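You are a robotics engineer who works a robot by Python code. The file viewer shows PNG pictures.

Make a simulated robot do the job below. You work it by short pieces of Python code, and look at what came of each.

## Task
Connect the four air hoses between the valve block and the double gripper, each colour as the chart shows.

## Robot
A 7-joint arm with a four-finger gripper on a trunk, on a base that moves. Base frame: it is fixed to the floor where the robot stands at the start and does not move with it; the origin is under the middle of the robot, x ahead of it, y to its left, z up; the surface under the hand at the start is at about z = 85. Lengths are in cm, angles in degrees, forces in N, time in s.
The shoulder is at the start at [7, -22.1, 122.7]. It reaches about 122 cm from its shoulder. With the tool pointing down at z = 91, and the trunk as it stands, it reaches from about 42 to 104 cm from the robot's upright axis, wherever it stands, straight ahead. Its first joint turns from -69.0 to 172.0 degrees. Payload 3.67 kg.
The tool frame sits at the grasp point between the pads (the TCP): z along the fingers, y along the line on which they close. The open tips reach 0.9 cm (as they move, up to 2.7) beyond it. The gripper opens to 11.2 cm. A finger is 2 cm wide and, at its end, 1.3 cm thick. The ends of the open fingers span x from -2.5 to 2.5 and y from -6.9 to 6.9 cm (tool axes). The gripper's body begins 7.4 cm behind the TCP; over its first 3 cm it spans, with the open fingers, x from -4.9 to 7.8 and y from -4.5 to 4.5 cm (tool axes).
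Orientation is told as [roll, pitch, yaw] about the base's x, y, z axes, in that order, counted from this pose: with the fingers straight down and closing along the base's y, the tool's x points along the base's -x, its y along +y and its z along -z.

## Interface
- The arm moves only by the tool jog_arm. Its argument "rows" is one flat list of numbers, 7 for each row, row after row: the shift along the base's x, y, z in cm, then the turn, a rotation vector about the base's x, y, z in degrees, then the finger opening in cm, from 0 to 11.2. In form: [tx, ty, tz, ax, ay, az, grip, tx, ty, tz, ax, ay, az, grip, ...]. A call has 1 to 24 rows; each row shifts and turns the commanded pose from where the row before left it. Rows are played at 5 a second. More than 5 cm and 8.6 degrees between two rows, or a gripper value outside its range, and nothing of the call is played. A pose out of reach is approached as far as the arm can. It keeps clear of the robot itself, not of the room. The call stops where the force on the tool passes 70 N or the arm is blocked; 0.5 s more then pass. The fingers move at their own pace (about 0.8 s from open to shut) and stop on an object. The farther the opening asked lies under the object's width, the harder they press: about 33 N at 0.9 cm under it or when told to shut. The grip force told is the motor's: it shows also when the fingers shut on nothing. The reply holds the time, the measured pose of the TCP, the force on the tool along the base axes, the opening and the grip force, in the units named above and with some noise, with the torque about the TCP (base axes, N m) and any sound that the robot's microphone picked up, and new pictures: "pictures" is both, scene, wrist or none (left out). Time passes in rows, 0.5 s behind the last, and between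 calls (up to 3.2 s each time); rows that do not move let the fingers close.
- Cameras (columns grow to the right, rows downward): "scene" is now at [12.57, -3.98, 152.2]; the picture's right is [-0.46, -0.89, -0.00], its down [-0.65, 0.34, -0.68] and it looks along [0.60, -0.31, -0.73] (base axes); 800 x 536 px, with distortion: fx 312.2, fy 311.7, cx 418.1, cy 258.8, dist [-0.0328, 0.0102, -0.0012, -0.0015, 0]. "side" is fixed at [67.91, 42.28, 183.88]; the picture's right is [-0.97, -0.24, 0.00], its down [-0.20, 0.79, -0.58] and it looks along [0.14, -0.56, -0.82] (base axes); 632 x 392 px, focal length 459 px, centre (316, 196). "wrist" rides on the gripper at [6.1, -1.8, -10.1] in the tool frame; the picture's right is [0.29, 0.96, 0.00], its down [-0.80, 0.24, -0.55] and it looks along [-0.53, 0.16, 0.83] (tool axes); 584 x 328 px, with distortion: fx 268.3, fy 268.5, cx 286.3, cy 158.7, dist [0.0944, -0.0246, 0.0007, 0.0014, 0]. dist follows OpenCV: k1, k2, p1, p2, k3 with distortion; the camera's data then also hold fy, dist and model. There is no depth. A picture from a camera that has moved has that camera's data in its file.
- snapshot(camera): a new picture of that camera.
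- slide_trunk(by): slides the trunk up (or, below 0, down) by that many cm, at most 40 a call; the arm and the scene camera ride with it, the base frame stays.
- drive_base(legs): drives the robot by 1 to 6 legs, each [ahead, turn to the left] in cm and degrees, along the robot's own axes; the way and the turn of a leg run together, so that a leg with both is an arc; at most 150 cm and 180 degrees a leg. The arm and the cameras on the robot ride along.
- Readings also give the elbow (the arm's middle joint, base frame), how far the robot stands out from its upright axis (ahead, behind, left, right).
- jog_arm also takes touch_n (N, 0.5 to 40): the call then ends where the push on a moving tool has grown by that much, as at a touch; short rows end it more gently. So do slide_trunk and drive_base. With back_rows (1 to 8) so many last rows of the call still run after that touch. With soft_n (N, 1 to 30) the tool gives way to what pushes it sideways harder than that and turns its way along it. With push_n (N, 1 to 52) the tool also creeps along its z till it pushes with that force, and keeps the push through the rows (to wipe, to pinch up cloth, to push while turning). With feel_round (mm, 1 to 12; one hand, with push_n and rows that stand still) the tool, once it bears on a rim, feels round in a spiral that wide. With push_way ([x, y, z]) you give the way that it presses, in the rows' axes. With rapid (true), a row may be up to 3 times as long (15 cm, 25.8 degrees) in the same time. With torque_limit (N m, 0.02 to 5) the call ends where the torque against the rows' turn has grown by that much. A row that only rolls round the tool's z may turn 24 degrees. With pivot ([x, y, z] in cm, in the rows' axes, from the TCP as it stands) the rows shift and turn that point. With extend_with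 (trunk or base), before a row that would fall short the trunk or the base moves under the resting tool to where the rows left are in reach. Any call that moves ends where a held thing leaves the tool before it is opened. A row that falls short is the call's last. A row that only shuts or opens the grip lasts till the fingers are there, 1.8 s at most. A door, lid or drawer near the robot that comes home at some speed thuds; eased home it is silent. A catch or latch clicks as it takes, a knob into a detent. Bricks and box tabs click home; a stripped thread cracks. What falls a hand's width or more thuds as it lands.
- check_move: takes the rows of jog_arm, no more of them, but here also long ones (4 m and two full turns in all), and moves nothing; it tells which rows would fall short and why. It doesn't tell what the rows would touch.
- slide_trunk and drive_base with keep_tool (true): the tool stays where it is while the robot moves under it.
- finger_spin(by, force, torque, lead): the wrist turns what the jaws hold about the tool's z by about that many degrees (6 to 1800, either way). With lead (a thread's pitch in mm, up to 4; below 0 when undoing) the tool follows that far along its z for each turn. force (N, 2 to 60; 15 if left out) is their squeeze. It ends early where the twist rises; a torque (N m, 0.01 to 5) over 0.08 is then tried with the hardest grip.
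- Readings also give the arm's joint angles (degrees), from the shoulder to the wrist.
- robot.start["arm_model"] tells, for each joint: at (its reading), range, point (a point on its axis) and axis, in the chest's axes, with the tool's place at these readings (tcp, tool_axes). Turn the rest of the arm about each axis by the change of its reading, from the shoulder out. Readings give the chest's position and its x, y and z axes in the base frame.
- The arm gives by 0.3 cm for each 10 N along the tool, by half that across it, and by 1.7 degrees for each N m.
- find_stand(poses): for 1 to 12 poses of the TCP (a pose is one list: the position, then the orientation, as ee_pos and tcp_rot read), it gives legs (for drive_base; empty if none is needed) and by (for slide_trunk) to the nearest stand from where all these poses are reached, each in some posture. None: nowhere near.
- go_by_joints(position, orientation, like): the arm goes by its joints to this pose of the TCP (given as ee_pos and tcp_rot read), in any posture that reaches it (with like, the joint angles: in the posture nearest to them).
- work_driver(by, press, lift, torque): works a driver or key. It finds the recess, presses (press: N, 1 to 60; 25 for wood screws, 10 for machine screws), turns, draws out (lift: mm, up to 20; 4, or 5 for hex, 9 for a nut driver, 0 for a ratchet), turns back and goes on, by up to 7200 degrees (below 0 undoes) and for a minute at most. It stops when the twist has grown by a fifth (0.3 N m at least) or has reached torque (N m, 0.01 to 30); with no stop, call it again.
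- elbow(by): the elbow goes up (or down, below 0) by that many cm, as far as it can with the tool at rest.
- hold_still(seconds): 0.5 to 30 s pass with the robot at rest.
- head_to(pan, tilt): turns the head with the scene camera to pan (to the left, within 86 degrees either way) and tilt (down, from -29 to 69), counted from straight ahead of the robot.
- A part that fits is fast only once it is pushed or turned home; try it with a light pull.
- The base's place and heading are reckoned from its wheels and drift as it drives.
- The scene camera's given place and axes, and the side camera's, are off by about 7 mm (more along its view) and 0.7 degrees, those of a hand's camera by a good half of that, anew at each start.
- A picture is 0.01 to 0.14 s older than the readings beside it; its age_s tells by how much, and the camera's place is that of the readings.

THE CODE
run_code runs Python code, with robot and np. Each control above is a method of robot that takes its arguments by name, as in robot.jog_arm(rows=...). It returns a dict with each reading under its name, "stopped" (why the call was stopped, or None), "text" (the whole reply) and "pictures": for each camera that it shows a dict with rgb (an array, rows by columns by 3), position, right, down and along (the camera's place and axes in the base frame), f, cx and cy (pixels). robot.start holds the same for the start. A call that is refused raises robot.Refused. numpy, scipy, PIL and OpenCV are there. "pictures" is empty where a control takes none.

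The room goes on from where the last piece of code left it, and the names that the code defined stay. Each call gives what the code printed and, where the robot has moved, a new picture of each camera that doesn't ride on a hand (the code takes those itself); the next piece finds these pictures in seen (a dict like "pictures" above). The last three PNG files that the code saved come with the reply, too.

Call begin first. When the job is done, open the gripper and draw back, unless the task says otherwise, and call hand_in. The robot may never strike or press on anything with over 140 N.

Request:
begin()

```text
The code runs in /workdir/runs/start0.
clock: 0.0
ee_pos: [70.63, -19.46, 125.4]
tcp_rot: [0.0, -0.1, 0.0]
force: [0.4, 1.0, -0.4]
ft_torque: [0.01, 0.01, -0.01]
gripper_width: 11.22
grasp_force: 0.0
joint angles: [159.6, 2.1, 5.0, 102.3, -4.4, -57.6, 6.3]
elbow: [28.49, -23.41, 170.2]
trunk travel left (down, up): [-67.5, 16.5]
robot x, y, heading: [0.32, -0.36, -0.1]
stands out: [76.5, 28.0, 30.0, 30.0]
chest position: [-0.1, 0.01, 122.75]
chest axes: [[1.0, 0.0, -0.0002], [0.0, 1.0, 0.0003], [0.0002, -0.0003, 1.0]]
head pan, tilt: [-27.6, 47.1]
at 0 s; pictures: scene, side
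```

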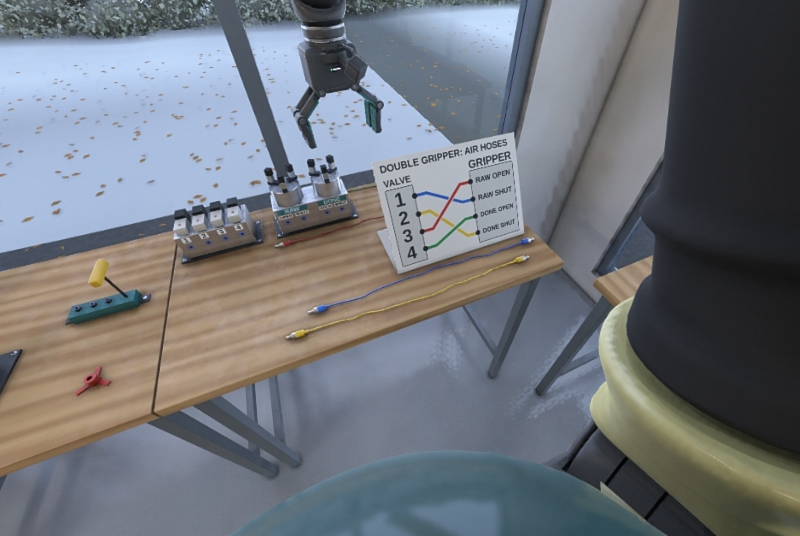

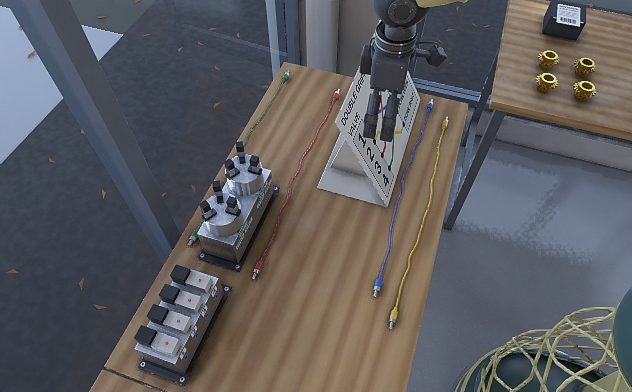

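```python
import json, cv2
from PIL import Image
s=robot.start
for k,v in s.items():
    if k!='pictures': print(k, v)
for k,p in s['pictures'].items():
    print(k,{a:(b if a!='rgb' else b.shape) for a,b in p.items()})
def save(img,name,scale=1,box=None):
    im=Image.fromarray(img)
    if box: im=im.crop(box)
    im=im.resize((int(im.width*scale),int(im.height*scale)),Image.LANCZOS)
    im.save(name)
save(s['pictures']['scene']['rgb'],'a.png',3.5,(150,110,570,360))
w=robot.snapshot(camera='wrist')
print(w['text'])
save(w['pictures']['wrist']['rgb'],'w.png',2)
save(s['pictures']['side']['rgb'],'b.png',3,(100,40,480,392))
```

```text
stopped None
text clock: 0.0
ee_pos: [70.63, -19.46, 125.4]
tcp_rot: [0.0, -0.1, 0.0]
force: [0.4, 1.0, -0.4]
ft_torque: [0.01, 0.01, -0.01]
gripper_width: 11.22
grasp_force: 0.0
joint angles: [159.6, 2.1, 5.0, 102.3, -4.4, -57.6, 6.3]
elbow: [28.49, -23.41, 170.2]
trunk travel left (down, up): [-67.5, 16.5]
robot x, y, heading: [0.32, -0.36, -0.1]
stands out: [76.5, 28.0, 30.0, 30.0]
chest position: [-0.1, 0.01, 122.75]
chest axes: [[1.0, 0.0, -0.0002], [0.0, 1.0, 0.0003], [0.0002, -0.0003, 1.0]]
head pan, tilt: [-27.6, 47.1]
clock 0.0
ee_pos [70.63, -19.46, 125.4]
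tcp_rot [0.0, -0.1, 0.0]
force [0.4, 1.0, -0.4]
ft_torque [0.01, 0.01, -0.01]
gripper_width 11.22
grasp_force 0.0
joint angles [159.6, 2.1, 5.0, 102.3, -4.4, -57.6, 6.3]
elbow [28.49, -23.41, 170.2]
trunk travel left (down, up) [-67.5, 16.5]
robot x, y, heading [0.32, -0.36, -0.1]
stands out [76.5, 28.0, 30.0, 30.0]
chest position [-0.1, 0.01, 122.75]
chest axes [[1.0, 0.0, -0.0002], [0.0, 1.0, 0.0003], [0.0002, -0.0003, 1.0]]
head pan, tilt [-27.6, 47.1]
arm_model {'at': [159.63, 2.1, 4.95, 102.3, -4.36, -57.62, 6.26], 'range': [[-66.0, 170.0], [-23.0, 147.0], [-147.0, 147.0], [2.0, 144.0], [-164.0, 164.0], [-115.0, 115.0], [-172.0, 172.0]], 'point': [[6.98, -13.58, 0.01], [6.98, -22.11, 0.02], [12.41, -22.68, 14.63], [28.48, -23.69, 47.48], [43.35, -22.34, 42.33], [70.75, -19.34, 24.86], [70.75, -19.34, 19.36]], 'axis': [[0.0, -1.0, 0.0003], [0.9375, -0.0001, -0.348], [0.3477, -0.0364, 0.9369], [-0.0683, 0.9956, 0.064], [0.8396, 0.092, -0.5354], [0.109, -0.994, 0.0002], [0.0001, -0.0002, -1.0]], 'slides': [False, False, False, False, False, False, False], 'tcp': [70.75, -19.34, 2.71], 'tool_axes': [[-1.0, 0.0, -0.0001], [0.0, 1.0, -0.0002], [0.0001, -0.0002, -1.0]]}
scene {'position': array([ 12.57,  -3.98, 152.2 ]), 'right': array([-4.628e-01, -8.865e-01, -2.000e-04]), 'down': array([-0.6496,  0.3393, -0.6803]), 'along': array([ 0.6032, -0.3147, -0.7329]), 'f': 312.2, 'cx': 418.1, 'cy': 258.8, 'fy': 311.7, 'dist': array([-0.0328,  0.0102, -0.0012, -0.0015,  0.    ]), 'model': 'radial', 'age_s': 0.052, 'rgb': (536, 800, 3)}
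wrist {'position': array([ 64.51, -21.39, 135.52]), 'right': array([-0.2881,  0.9576,  0.0018]), 'down': array([0.7976, 0.239 , 0.5538]), 'along': array([ 0.53  ,  0.161 , -0.8327]), 'f': 268.3, 'cx': 286.3, 'cy': 158.7, 'fy': 268.5, 'dist': array([ 0.0944, -0.0246,  0.0007,  0.0014,  0.    ]), 'model': 'radial', 'age_s': 0.04, 'rgb': (328, 584, 3)}
side {'position': array([ 67.91,  42.28, 183.88]), 'right': array([-0.9696, -0.2447,  0.    ]), 'down': array([-0.1997,  0.7909, -0.5784]), 'along': array([ 0.1416, -0.5608, -0.8157]), 'f': 459.3, 'cx': 316.0, 'cy': 196.0, 'age_s': 0.036, 'rgb': (392, 632, 3)}
taken
at 0 s; pictures: a.png, w.png, b.png
```

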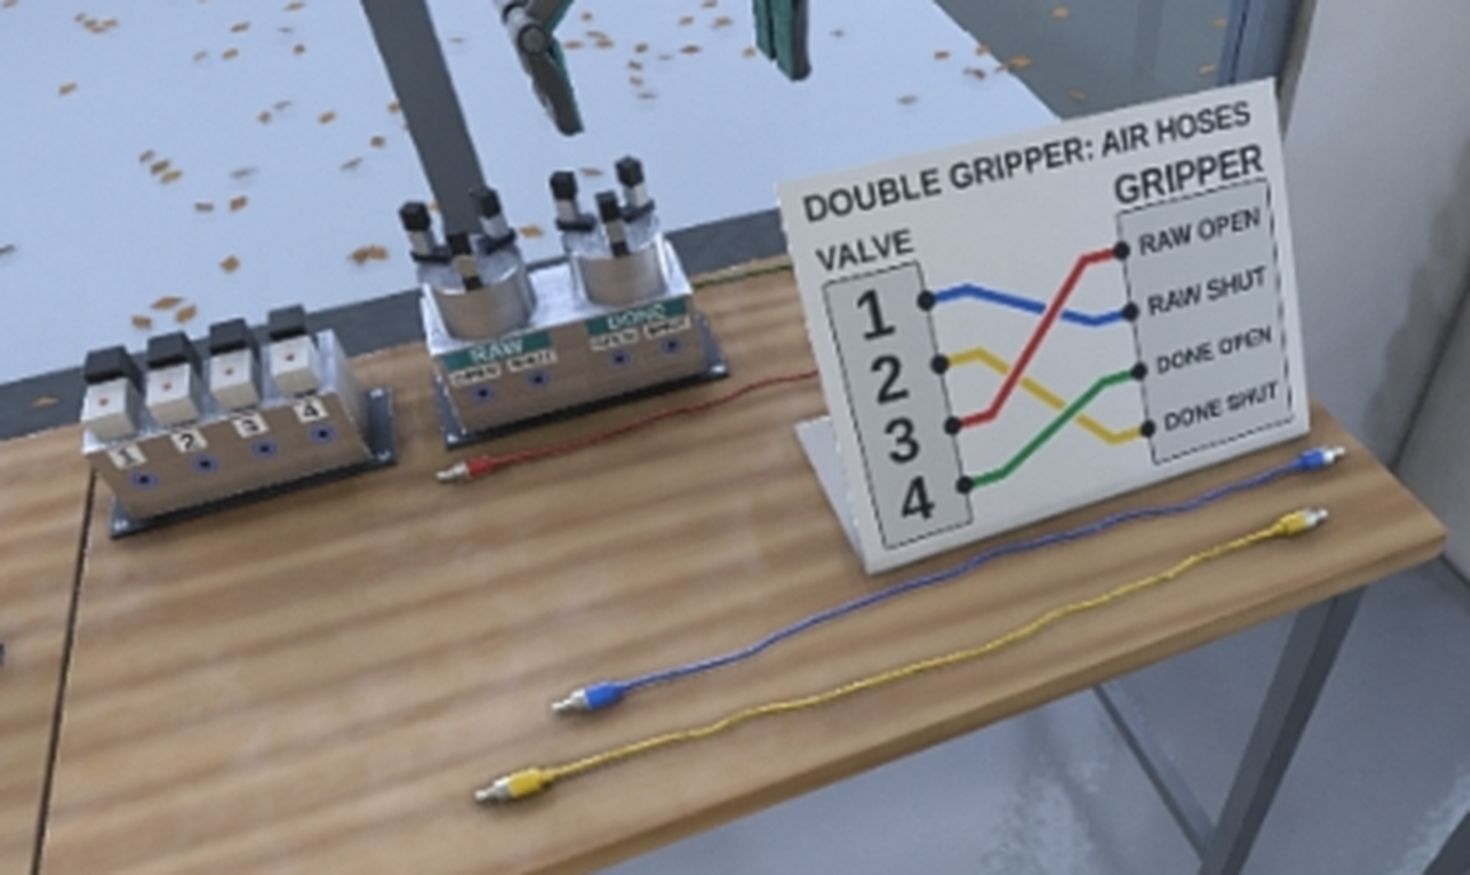

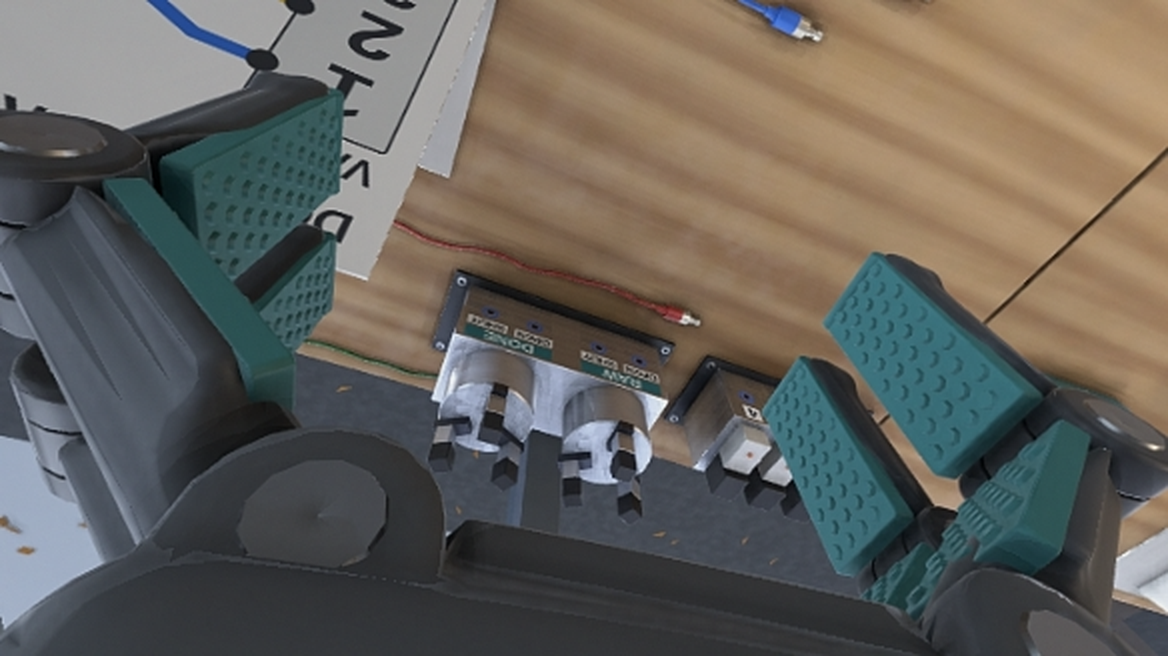

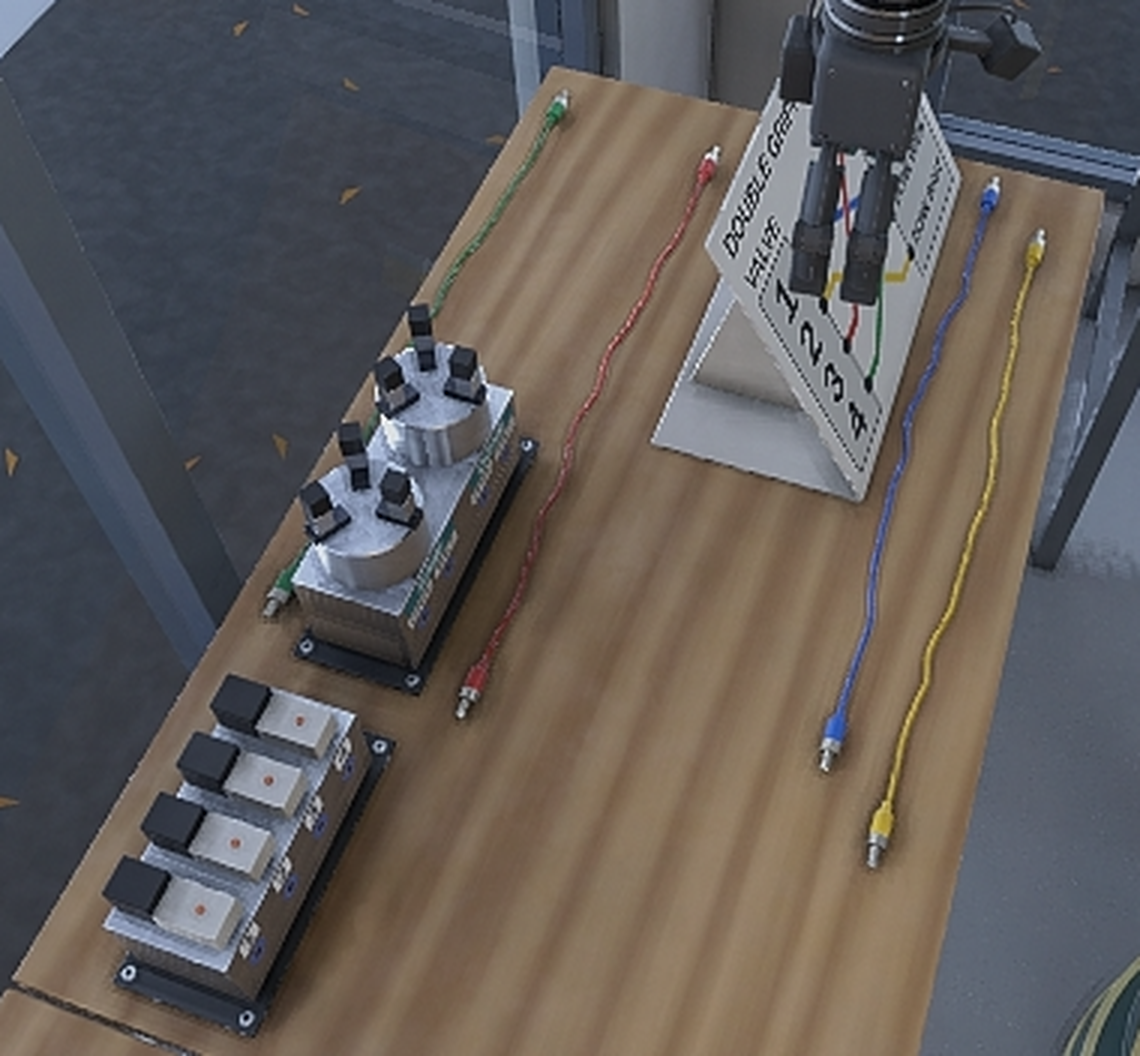

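```python
from scipy.spatial.transform import Rotation as Rot
from PIL import ImageDraw
np.set_printoptions(precision=2,suppress=True,linewidth=160)
def Kd(p):
    K=np.array([[p['f'],0,p['cx']],[0,p.get('fy',p['f']),p['cy']],[0,0,1.]])
    return K,np.array(p.get('dist',np.zeros(5)),float)
def Rc(p): return np.array([p['right'],p['down'],p['along']],float).T
def ray(p,uv):
    K,d=Kd(p)
    n=cv2.undistortPointsIter(np.array([[uv]],float),K,d,None,None,(3,50,1e-9))[0,0]
    v=Rc(p)@np.array([n[0],n[1],1.]); return np.array(p['position'],float),v/np.linalg.norm(v)
def onz(p,uv,z):
    o,v=ray(p,uv); return o+v*(z-o[2])/v[2]
def proj(p,X):
    K,d=Kd(p); X=np.atleast_2d(np.array(X,float))
    c=(X-p['position'])@Rc(p)
    return cv2.projectPoints(c,np.zeros(3),np.zeros(3),K,d)[0][:,0]
def tri(obs):
    A=np.zeros((3,3));b=np.zeros(3);rs=[]
    for p,uv in obs:
        o,v=ray(p,uv);M=np.eye(3)-np.outer(v,v);A+=M;b+=M@o;rs.append((o,M))
    X=np.linalg.solve(A,b)
    return X,np.array([np.linalg.norm(M@(X-o)) for o,M in rs])
sc0=s['pictures']['scene'];sd0=s['pictures']['side'];w0=w['pictures']['wrist']
A=lambda u,v:(150+u/3.5-.36,110+v/3.5-.36)
B=lambda u,v:(100+u/3-.33,40+v/3-.33)
W=lambda u,v:(u/2-.25,v/2-.25)
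print('blue L',tri([(sc0,A(556,708)),(sd0,B(826,770)),(w0,W(822,38))]))
print('red L',tri([(sc0,A(438,477)),(sd0,B(461,717)),(w0,W(701,323))]))
print('yel L',tri([(sc0,A(476,796)),(sd0,B(872,868))]))
print('blue R',tri([(sc0,A(1343,452)),(sd0,B(995,180))]))
print('yel R',tri([(sc0,A(1326,514)),(sd0,B(1041,231))]))
for n,uv in dict(gL=(268,615),gR=(565,92),rR=(716,148),rL=(461,717),bL=(826,770),yL=(872,868),bR=(995,180),yR=(1041,231)).items(): print(n,onz(sd0,B(*uv),85.7))
for n,uv in dict(c1=(553,67),c2=(1103,191),c3=(14,975),c4=(920,1050),ch1=(652,442),ch2=(862,502),ch3=(960,185)).items(): print(n,onz(sd0,B(*uv),85))
print('chart top',tri([(sc0,A(778,183)),(sd0,B(706,247)),(w0,W(369,279))]))
print('v1',tri([(sc0,A(144,480)),(sd0,B(257,951))]))
print('v4',tri([(sc0,A(322,434)),(sd0,B(349,762)),(w0,W(746,397))]))
print('RO',tri([(sc0,A(482,394)),(w0,W(639,360))]))
print('RS',tri([(sc0,A(538,379)),(w0,W(598,347))]))
print('DO',tri([(sc0,A(619,358)),(w0,W(534,326))]))
print('DS',tri([(sc0,A(671,345)),(w0,W(492,313))]))
```

```text
blue L (array([64.58, -0.42, 85.78]), array([1.04, 1.06, 0.04]))
red L (array([92.73,  2.38, 85.9 ]), array([1.32, 1.11, 0.33]))
yel L (array([60.04,  6.19, 85.8 ]), array([1.07, 1.07]))
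blue R (array([ 59.29, -69.91,  84.52]), array([0.39, 0.39]))
yel R (array([ 54.03, -63.34,  84.63]), array([0.51, 0.51]))
gL [111.41  -3.55  85.7 ]
gR [106.04 -71.55  85.7 ]
rR [ 88.23 -66.86  85.7 ]
rL [93.31  1.18 85.7 ]
bL [65.14 -1.44 85.7 ]
yL [60.6   5.19 85.7 ]
bR [ 59.43 -69.15  85.7 ]
yR [ 54.23 -62.93  85.7 ]
c1 [108.78 -76.09  85.  ]
c2 [ 48.45 -71.03  85.  ]
c3 [117.45  27.12  85.  ]
c4 [55.47 16.58 85.  ]
ch1 [ 85.54 -28.63  85.  ]
ch2 [ 66.35 -26.82  85.  ]
ch3 [ 62.79 -68.32  85.  ]
chart top (array([ 80.98, -27.14, 111.49]), array([0.53, 0.48, 0.47]))
v1 (array([99.05, 23.71, 90.13]), array([1.38, 1.38]))
v4 (array([98.36,  9.59, 89.73]), array([1.64, 1.36, 0.41]))
RO (array([99.19, -2.61, 87.03]), array([0.57, 0.57]))
RS (array([98.58, -7.72, 87.3 ]), array([0.61, 0.61]))
DO (array([ 97.54, -15.28,  87.77]), array([0.68, 0.68]))
DS (array([ 96.82, -20.06,  88.16]), array([0.57, 0.57]))
at 0 s; pictures: none, as the robot has not moved
```

```python
R0=np.diag([-1.,1,-1])
def Rof(rpy): return Rot.from_euler('xyz',rpy,degrees=True).as_matrix()@R0
def rpyof(R): return Rot.from_matrix(R@R0).as_euler('xyz',degrees=True)
P=[[95,24,91.5,0,0,-5],[92,-20,91.5,0,0,-5],[111,-6,88,0,0,85],[106,-69,88,0,0,-95],[60,3,88,0,0,85],[64,-3,88,0,0,85],[88,-65,88,0,0,-95]]
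for p in P:
    print(p, robot.find_stand(poses=[p])['text'])
print(robot.find_stand(poses=P)['text'])
r=robot.head_to(pan=0,tilt=65)
print(r['text'])
```

```text
[95, 24, 91.5, 0, 0, -5] legs: [[0.0, 45.0], [21.21, 0.0], [0.0, -45.0]]
by: 0.0
[92, -20, 91.5, 0, 0, -5] legs: [[7.5, 0.0]]
by: 0.0
[111, -6, 88, 0, 0, 85] legs: [[30.0, 0.0]]
by: 0.0
[106, -69, 88, 0, 0, -95] legs: [[0.0, -14.0], [30.92, 0.0], [0.0, 14.0]]
by: 0.0
[60, 3, 88, 0, 0, 85] legs: []
by: 0.0
[64, -3, 88, 0, 0, 85] legs: []
by: 0.0
[88, -65, 88, 0, 0, -95] legs: [[15.0, 0.0]]
by: 0.0
legs: [[0.0, -14.0], [30.92, 0.0], [0.0, 14.0]]
by: 0.0
clock: 1.3
ee_pos: [70.63, -19.46, 125.4]
tcp_rot: [0.0, -0.1, 0.0]
force: [-0.3, -0.6, -0.9]
ft_torque: [-0.02, 0.05, 0.0]
gripper_width: 11.22
grasp_force: 0.1
joint angles: [159.6, 2.1, 5.0, 102.3, -4.4, -57.6, 6.3]
elbow: [28.49, -23.41, 170.2]
trunk travel left (down, up): [-67.5, 16.5]
robot x, y, heading: [0.32, -0.36, -0.1]
stands out: [76.5, 28.0, 30.0, 30.0]
chest position: [-0.1, 0.01, 122.75]
chest axes: [[1.0, 0.0, -0.0002], [0.0, 1.0, 0.0003], [0.0002, -0.0003, 1.0]]
head pan, tilt: [0.0, 65.1]
at 1 s; pictures: scene, side
```

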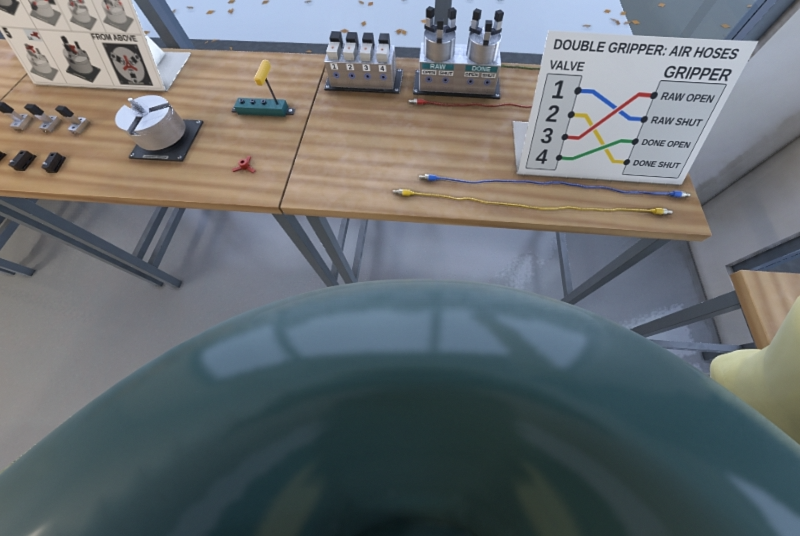

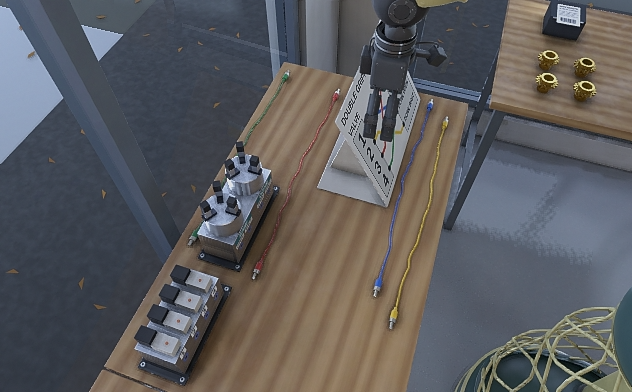

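```python
am=s['arm_model']; q0=np.array(am['at']); rng=np.array(am['range']); PT=np.array(am['point']); AX=np.array(am['axis']); AX/=np.linalg.norm(AX,axis=1)[:,None]
T0=np.array(am['tcp']); RT0=np.array(am['tool_axes']).T
def fk(q,all=False):
    R=np.eye(3);t=np.zeros(3);pts=[]
    for i in range(7):
        pts.append(R@PT[i]+t)
        Ri=Rot.from_rotvec(AX[i]*np.radians(q[i]-q0[i])).as_matrix()
        t=R@(PT[i]-Ri@PT[i])+t; R=R@Ri
    if all: return R@T0+t,R@RT0,np.array(pts)
    return R@T0+t,R@RT0
from scipy.optimize import least_squares
def ik(p,R,chest,qi=None,w=0.003):
    qi=q0 if qi is None else np.array(qi,float)
    def f(q):
        a,b=fk(q)
        return np.r_[a+chest-p,30*Rot.from_matrix(b@R.T).as_rotvec(),w*(q-qi)]
    r=least_squares(f,np.clip(qi,rng[:,0]+.1,rng[:,1]-.1),bounds=(rng[:,0],rng[:,1]))
    return r.x,np.linalg.norm(r.fun[:6])
for ch in ([20,0,122.75],[20,0,112],[24,0,112],[24,0,105],[24,10,110]):
    print(ch)
    for p in P:
        q,e=ik(np.array(p[:3]),Rof(p[3:]),np.array(ch)); print('  ',p,q.round(0),round(e,2),(fk(q,True)[2][3]+ch).round(0))
r=robot.head_to(pan=-60,tilt=55); save(r['pictures']['scene']['rgb'],'a.png',1)
r=robot.head_to(pan=50,tilt=55); save(r['pictures']['scene']['rgb'],'b.png',1)
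r=robot.head_to(pan=-8,tilt=35)
```

```text
[20, 0, 122.75]
   [95, 24, 91.5, 0, 0, -5] [123. -23.  26.  77. -15. -44.  49.] 0.0 [ 68.  -0. 146.]
   [92, -20, 91.5, 0, 0, -5] [133.  -0.   2. 107.  -3. -26.  10.] 0.0 [ 68. -22. 155.]
   [111, -6, 88, 0, 0, 85] [113.   0.  21.  69. -26. -48. -59.] 0.0 [ 76. -21. 140.]
   [106, -69, 88, 0, 0, -95] [109.  26. -16.  53.   9. -55.  60.] 0.0 [ 72. -46. 135.]
   [60, 3, 88, 0, 0, 85] [129.  -4.  38. 137. -95. -26.  39.] 0.01 [ 69. -16. 153.]
   [64, -3, 88, 0, 0, 85] [130.   2.  31. 137. -94. -24.  29.] 0.01 [ 69. -22. 154.]
   [88, -65, 88, 0, 0, -95] [126.  22. -27.  91.  18. -34.  47.] 0.0 [ 67. -44. 148.]
[20, 0, 112]
   [95, 24, 91.5, 0, 0, -5] [132. -23.  27.  78.  -7. -50.  44.] 0.0 [ 64.  -0. 141.]
   [92, -20, 91.5, 0, 0, -5] [142.   0.   3. 108.  -3. -35.  10.] 0.0 [ 62. -22. 151.]
   [111, -6, 88, 0, 0, 85] [121.   1.  22.  71. -24. -54. -60.] 0.0 [ 73. -22. 136.]
   [106, -69, 88, 0, 0, -95] [118.  25. -19.  56.   7. -60.  61.] 0.0 [ 70. -45. 131.]
   [60, 3, 88, 0, 0, 85] [153. -11.  36. 140. -32. -14. -17.] 0.0 [ 53. -10. 156.]
   [64, -3, 88, 0, 0, 85] [151.  -5.  28. 139. -37. -16. -22.] 0.0 [ 55. -16. 156.]
   [88, -65, 88, 0, 0, -95] [135.  19. -31.  92.  15. -41.  49.] 0.0 [ 64. -41. 144.]
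[24, 0, 112]
   [95, 24, 91.5, 0, 0, -5] [136. -23.  29.  85.  -7. -47.  46.] 0.0 [ 66.  -0. 144.]
   [92, -20, 91.5, 0, 0, -5] [145.   0.   3. 113.  -3. -32.  10.] 0.0 [ 64. -22. 153.]
   [111, -6, 88, 0, 0, 85] [124.   3.  23.  79. -27. -50. -56.] 0.0 [ 76. -23. 138.]
   [106, -69, 88, 0, 0, -95] [123.  24. -23.  65.   9. -55.  58.] 0.0 [ 72. -45. 134.]
   [60, 3, 88, 0, 0, 85] [156. -13.  39. 144. -30. -11. -15.] 0.0 [ 54.  -8. 157.]
   [64, -3, 88, 0, 0, 85] [154.  -7.  30. 144. -36. -12. -20.] 0.0 [ 57. -14. 157.]
   [88, -65, 88, 0, 0, -95] [137.  19. -33.  98.  16. -38.  46.] 0.0 [ 66. -41. 146.]
[24, 0, 105]
   [95, 24, 91.5, 0, 0, -5] [142. -23.  28.  84.  -2. -52.  42.] 0.0 [ 63.  -0. 140.]
   [92, -20, 91.5, 0, 0, -5] [151.   1.   3. 113.  -3. -39.  10.] 0.0 [ 59. -23. 149.]
   [111, -6, 88, 0, 0, 85] [129.   3.  23.  79. -25. -55. -57.] 0.0 [ 74. -24. 135.]
   [106, -69, 88, 0, 0, -95] [127.  23. -24.  64.   7. -60.  59.] 0.0 [ 71. -44. 131.]
   [60, 3, 88, 0, 0, 85] [161.  -3.  43. 143. -29. -23. -16.] 0.0 [ 51. -17. 153.]
   [64, -3, 88, 0, 0, 85] [159.   2.  34. 143. -34. -24. -21.] 0.0 [ 52. -22. 153.]
   [88, -65, 88, 0, 0, -95] [143.  17. -35.  97.  14. -44.  47.] 0.0 [ 63. -39. 142.]
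[24, 10, 110]
   [95, 24, 91.5, 0, 0, -5] [143. -23.  19.  94.   8. -44.  28.] 0.0 [ 62.   9. 146.]
   [92, -20, 91.5, 0, 0, -5] [147.   8.  -3. 113.  -8. -34.   5.] 0.0 [ 62. -19. 151.]
   [111, -6, 88, 0, 0, 85] [127.  10.  20.  82. -29. -51. -61.] 0.0 [ 74. -20. 138.]
   [106, -69, 88, 0, 0, -95] [118.  33. -19.  49.   3. -65.  56.] 0.0 [ 71. -41. 127.]
   [60, 3, 88, 0, 0, 85] [154.  -1.  30. 144. -35. -21. -23.] 4.28 [ 57.  -9. 155.]
   [64, -3, 88, 0, 0, 85] [153.   6.  20. 144. -43. -21. -28.] 3.05 [ 57. -17. 155.]
   [88, -65, 88, 0, 0, -95] [137.  27. -36.  87.  10. -45.  45.] 0.0 [ 64. -37. 141.]
at 7 s; pictures: scene, side, a.png, b.png
```

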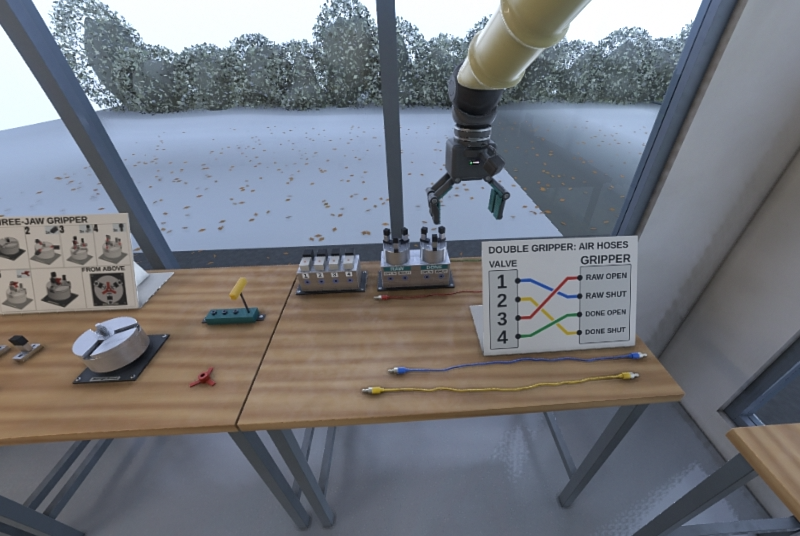

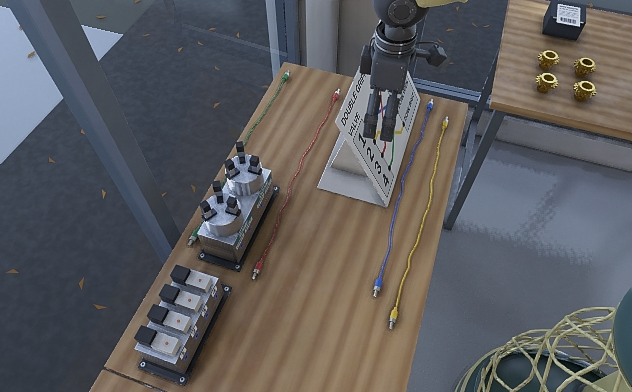

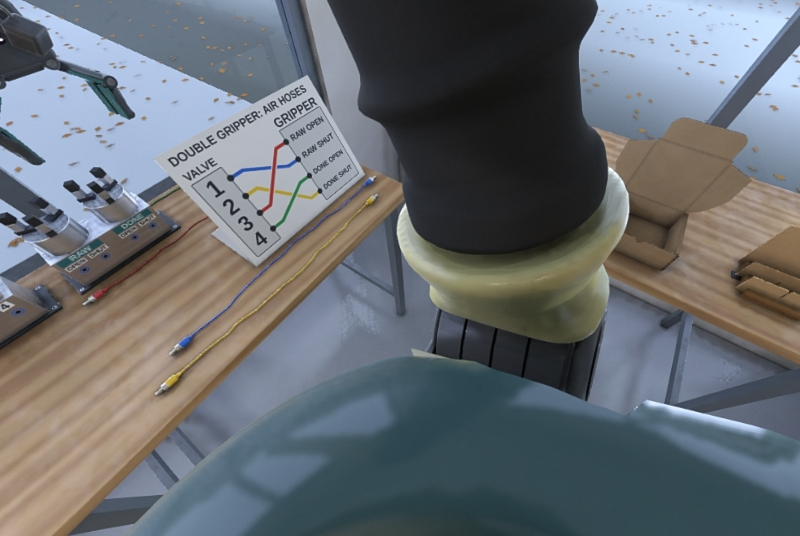

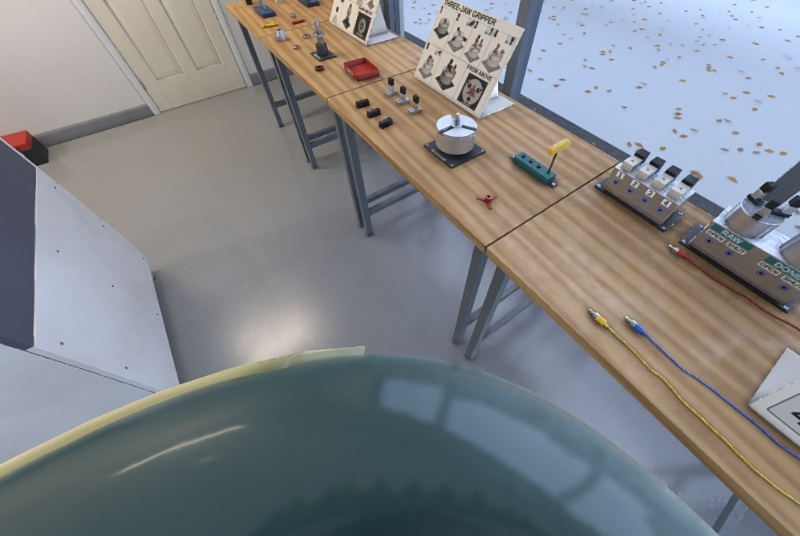

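```python
r=robot.drive_base(legs=[[0,22],[20,0],[0,-22]])
print(r['text'])
```

```text
clock: 11.0
ee_pos: [88.75, -12.34, 125.29]
tcp_rot: [0.1, -0.1, -0.1]
force: [-0.5, 0.5, -0.2]
ft_torque: [-0.04, -0.03, 0.02]
gripper_width: 11.22
grasp_force: 0.1
joint angles: [159.6, 2.1, 5.0, 102.3, -4.3, -57.6, 6.2]
elbow: [46.67, -16.58, 170.2]
trunk travel left (down, up): [-67.5, 16.5]
robot x, y, heading: [18.01, 7.02, 0.3]
stands out: [76.4, 28.0, 30.0, 30.0]
chest position: [18.05, 7.2, 122.63]
chest axes: [[1.0, -0.0021, -0.0003], [0.0021, 1.0, -0.0002], [0.0003, 0.0002, 1.0]]
head pan, tilt: [-8.0, 35.1]
at 11 s; pictures: scene, side
```

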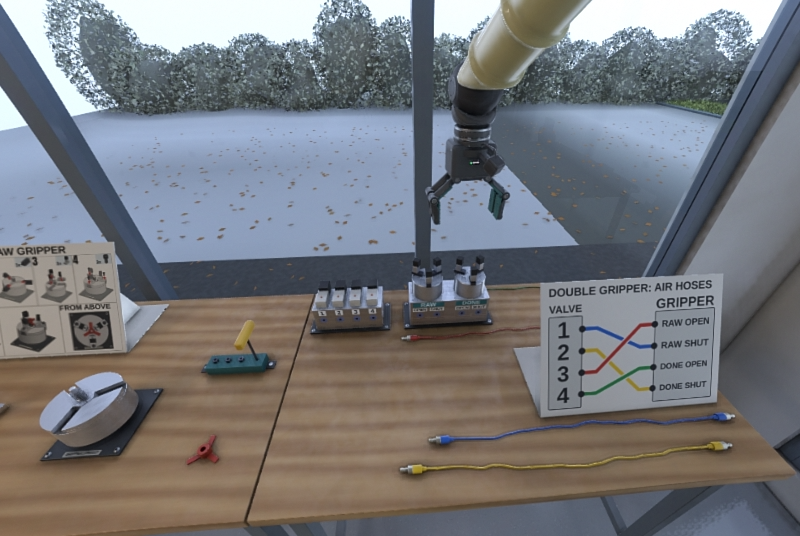

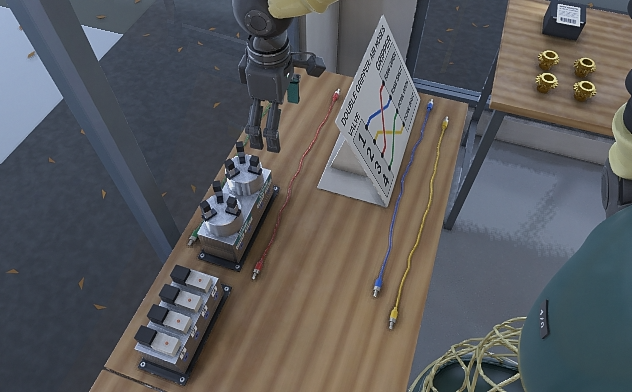

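```python
import pickle
ST={'last':r,'grip':11.2}
LOG=[]
def cur():
    r=ST['last']; return np.array(r['ee_pos'],float),Rof(r['tcp_rot'])
def brief(r):
    print('t',r['clock'],'pos',r['ee_pos'],'rot',r['tcp_rot'],'F',r['force'],'T',r['ft_torque'],'w',r['gripper_width'],'gf',r['grasp_force'],'stop',r['stopped'])
    known=('clock','ee_pos','tcp_rot','force:','ft_torque','gripper_width','grasp_force','joint angles','elbow','trunk travel','robot x','stands out','chest ','head pan')
    for l in r['text'].split('\n'):
        if not l.startswith(known): print('   >>',l)
def jog(rows,quiet=False,**kw):
    rows=np.array(rows,float).reshape(-1,7)
    r=robot.jog_arm(rows=[float(x) for x in rows.ravel()],**kw)
    ST['last']=r; ST['grip']=rows[-1,6]
    if not quiet: brief(r)
    return r
def mkrows(dp,rv,grip,step=2.5,astep=6,ease=True):
    n=int(max(1,np.ceil(np.linalg.norm(dp)/step),np.ceil(np.linalg.norm(rv)/astep)))
    return [list(np.array(dp)/n)+list(np.array(rv)/n)+[grip] for i in range(n)]
def play(rows,quiet=False,**kw):
    for i in range(0,len(rows),24):
        r=jog(rows[i:i+24],quiet=True,**kw)
        if r['stopped']: break
    if not quiet or r['stopped']: brief(r)
    return r
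def move(p=None,rpy=None,grip=None,step=2.5,astep=6,quiet=False,R=None,**kw):
    p0,Ra=cur()
    if grip is None: grip=ST['grip']
    dp=np.zeros(3) if p is None else np.array(p,float)-p0
    if rpy is not None: R=Rof(rpy)
    rv=np.zeros(3) if R is None else Rot.from_matrix(R@Ra.T).as_rotvec(degrees=True)
    return play(mkrows(dp,rv,grip,step,astep),quiet=quiet,**kw)
def rel(dp,rv=(0,0,0),grip=None,step=2.5,astep=6,quiet=False,**kw):
    if grip is None: grip=ST['grip']
    return play(mkrows(np.array(dp,float),np.array(rv,float),grip,step,astep),quiet=quiet,**kw)
def still(t=0.5,quiet=True):
    r=robot.hold_still(seconds=t); ST['last']=r
    if not quiet: brief(r)
    return r
PICS={}
def snap(name,cam='wrist',scale=2,box=None,show=True,rot=True):
    r=still(0.5)
    p=robot.snapshot(camera=cam)['pictures'][cam]
    p=dict(p); p['tcp']=np.array(r['ee_pos'],float); p['rpy']=np.array(r['tcp_rot'],float); p['w']=r['gripper_width']
    PICS[name]=p
    if show: save(p['rgb'],name+'.png',scale,box)
    return p
move([78,14,118],[0,0,-5])
move([82,16,102],[0,-20,-5])
snap('c1')
move([82,-8,102],[0,-20,-5])
snap('c2')
move([84,0,96],[0,-20,-25])
snap('c3')
```

```text
t 13.9 pos [77.95, 13.82, 118.16] rot [0.0, 0.2, -5.0] F [-0.3, 0.6, 0.7] T [0.0, 0.01, 0.0] w 11.22 gf 0.2 stop None
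   >> joints allow a turn about the tool's z of: [30.0, -260.0]
t 17.0 pos [82.05, 16.04, 102.18] rot [-0.3, -19.6, -5.1] F [-0.5, 0.9, -0.6] T [-0.01, 0.02, 0.01] w 11.22 gf 0.0 stop None
   >> joints allow a turn about the tool's z of: [30.0, -270.0]
t 20.0 pos [81.77, -7.97, 101.75] rot [0.4, -20.3, -5.2] F [0.4, -0.2, 0.1] T [0.02, -0.01, 0.01] w 11.22 gf 0.0 stop None
   >> joints allow a turn about the tool's z of: [230.0, -270.0]
t 22.1 pos [84.39, 0.05, 95.86] rot [0.2, -19.9, -25.1] F [0.2, -0.9, 0.1] T [0.04, 0.01, 0.0] w 11.22 gf 0.1 stop None
   >> joints allow a turn about the tool's z of: [40.0, -290.0]
at 23 s; pictures: scene, side, c1.png, c2.png, c3.png
```

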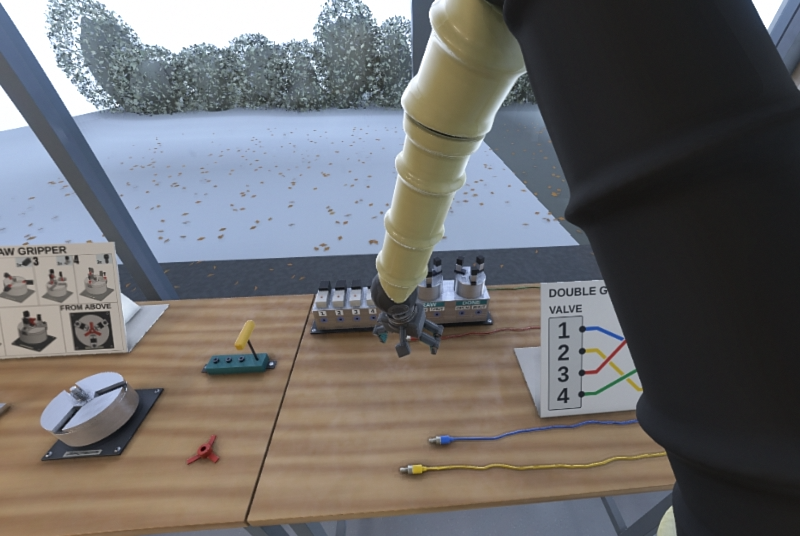

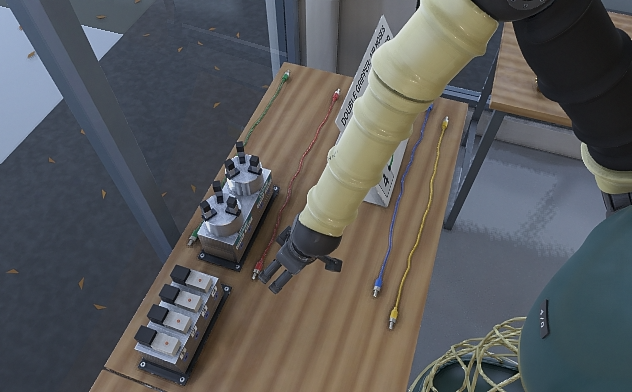

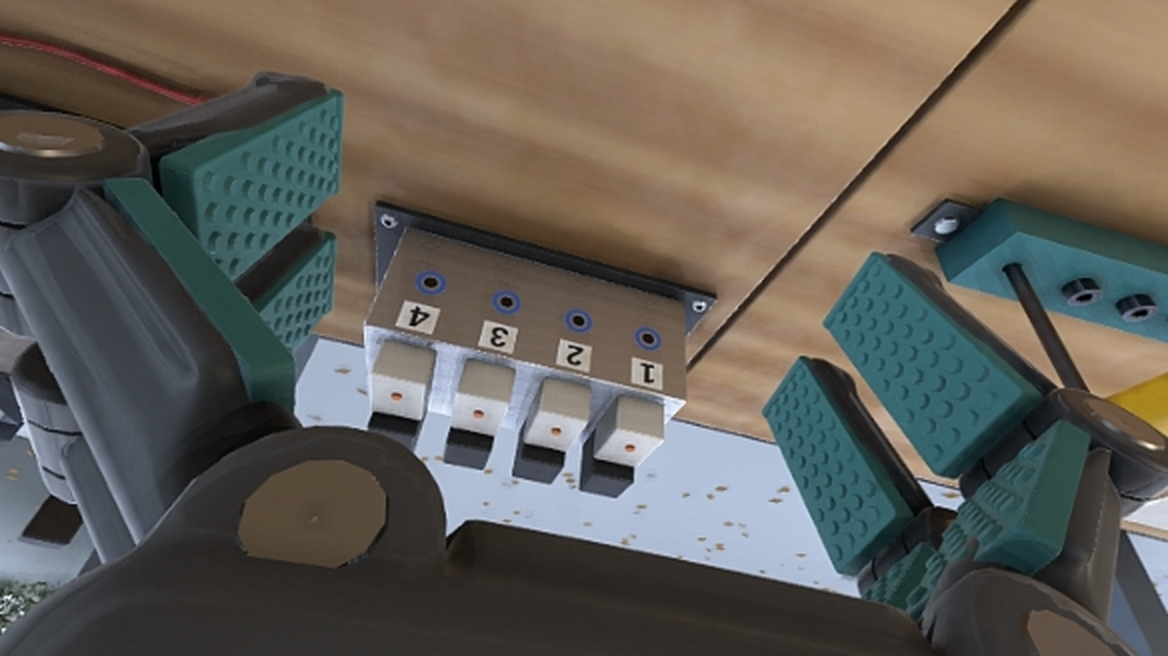

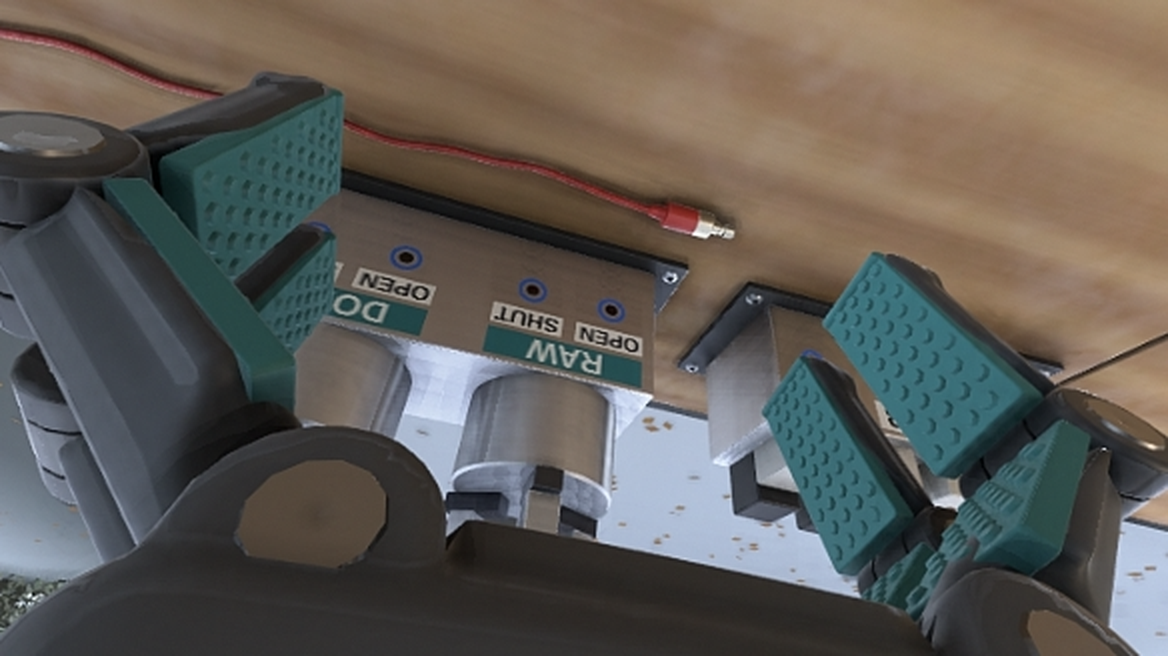

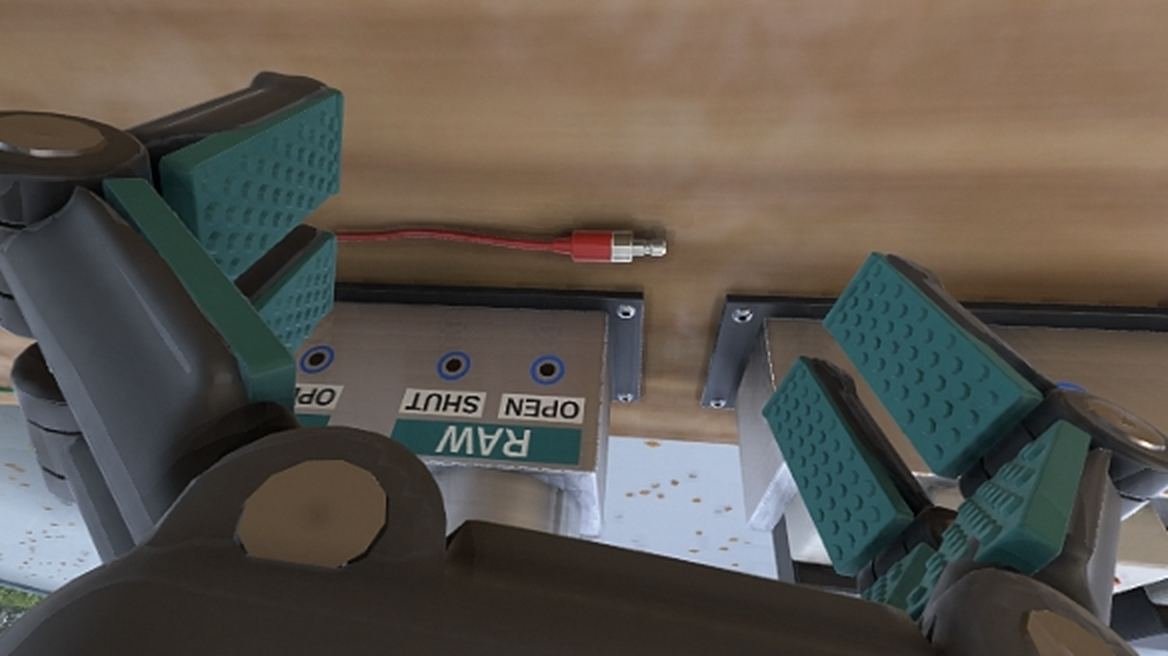

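```python
def J(): print(ST['last']['joint angles'],'elbow',ST['last']['elbow'],'chest',ST['last']['chest position'])
J()
views=[('c4',[86,-11,97],[0,0,-5]),('c5',[91,-12,96],[0,5,-20]),('c6',[91,0,96],[0,5,10]),('c7',[92,13,96],[0,0,-5]),('c8',[92,22,97],[0,5,-35]),('c9',[88,12,100],[0,5,30]),('c10',[80,4,110],[0,0,-15])]
for n,p,o in views:
    move(p,o,quiet=True); snap(n,show=False); print(n,ST['last']['ee_pos'],ST['last']['tcp_rot']); J()
def sheet(names,fn,cols=2,scale=1):
    ims=[PICS[n]['rgb'] for n in names]
    while len(ims)%cols: ims.append(np.zeros_like(ims[0]))
    save(np.vstack([np.hstack(ims[i:i+cols]) for i in range(0,len(ims),cols)]),fn,scale)
sheet([v[0] for v in views],'a.png')
```

```text
[141.1, -8.2, 17.6, 120.8, -76.4, -18.9, 116.2] elbow [60.51, -6.45, 160.6] chest [18.12, 7.26, 122.79]
c4 [85.89, -11.04, 96.94] [-0.2, -0.2, -5.1]
[132.9, 25.9, 26.8, 113.6, -59.7, -43.9, 57.4] elbow [62.3, -36.22, 152.37] chest [18.0, 7.19, 122.64]
c5 [90.9, -11.95, 96.28] [0.1, 5.3, -20.0]
[127.9, 25.8, 28.3, 103.2, -50.0, -49.5, 60.3] elbow [64.58, -36.12, 149.58] chest [18.11, 7.16, 122.61]
c6 [91.24, -0.02, 95.99] [-0.2, 5.1, 9.7]
[122.8, 17.9, 37.8, 100.2, -53.5, -53.6, 42.8] elbow [68.72, -28.65, 147.38] chest [18.08, 7.07, 122.68]
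c7 [91.55, 13.0, 96.0] [0.3, -0.2, -4.7]
[123.2, 5.2, 39.0, 96.3, -50.1, -47.3, 63.9] elbow [69.96, -17.6, 148.76] chest [18.09, 7.08, 122.68]
c8 [92.43, 21.91, 97.02] [-0.2, 4.7, -35.1]
[121.6, -3.0, 40.1, 86.5, -37.0, -50.8, 87.9] elbow [70.65, -9.62, 147.53] chest [18.12, 7.17, 122.84]
c9 [88.16, 11.99, 100.01] [0.0, 4.8, 30.1]
[122.2, 11.0, 47.2, 99.2, -54.3, -58.8, 33.4] elbow [69.79, -22.37, 148.2] chest [18.14, 7.19, 122.75]
c10 [79.82, 4.1, 110.06] [0.1, 0.3, -14.8]
[141.9, 17.3, 39.3, 116.6, -47.1, -50.9, 74.9] elbow [58.22, -28.33, 160.68] chest [18.05, 7.15, 122.75]
at 39 s; pictures: scene, side, a.png
```

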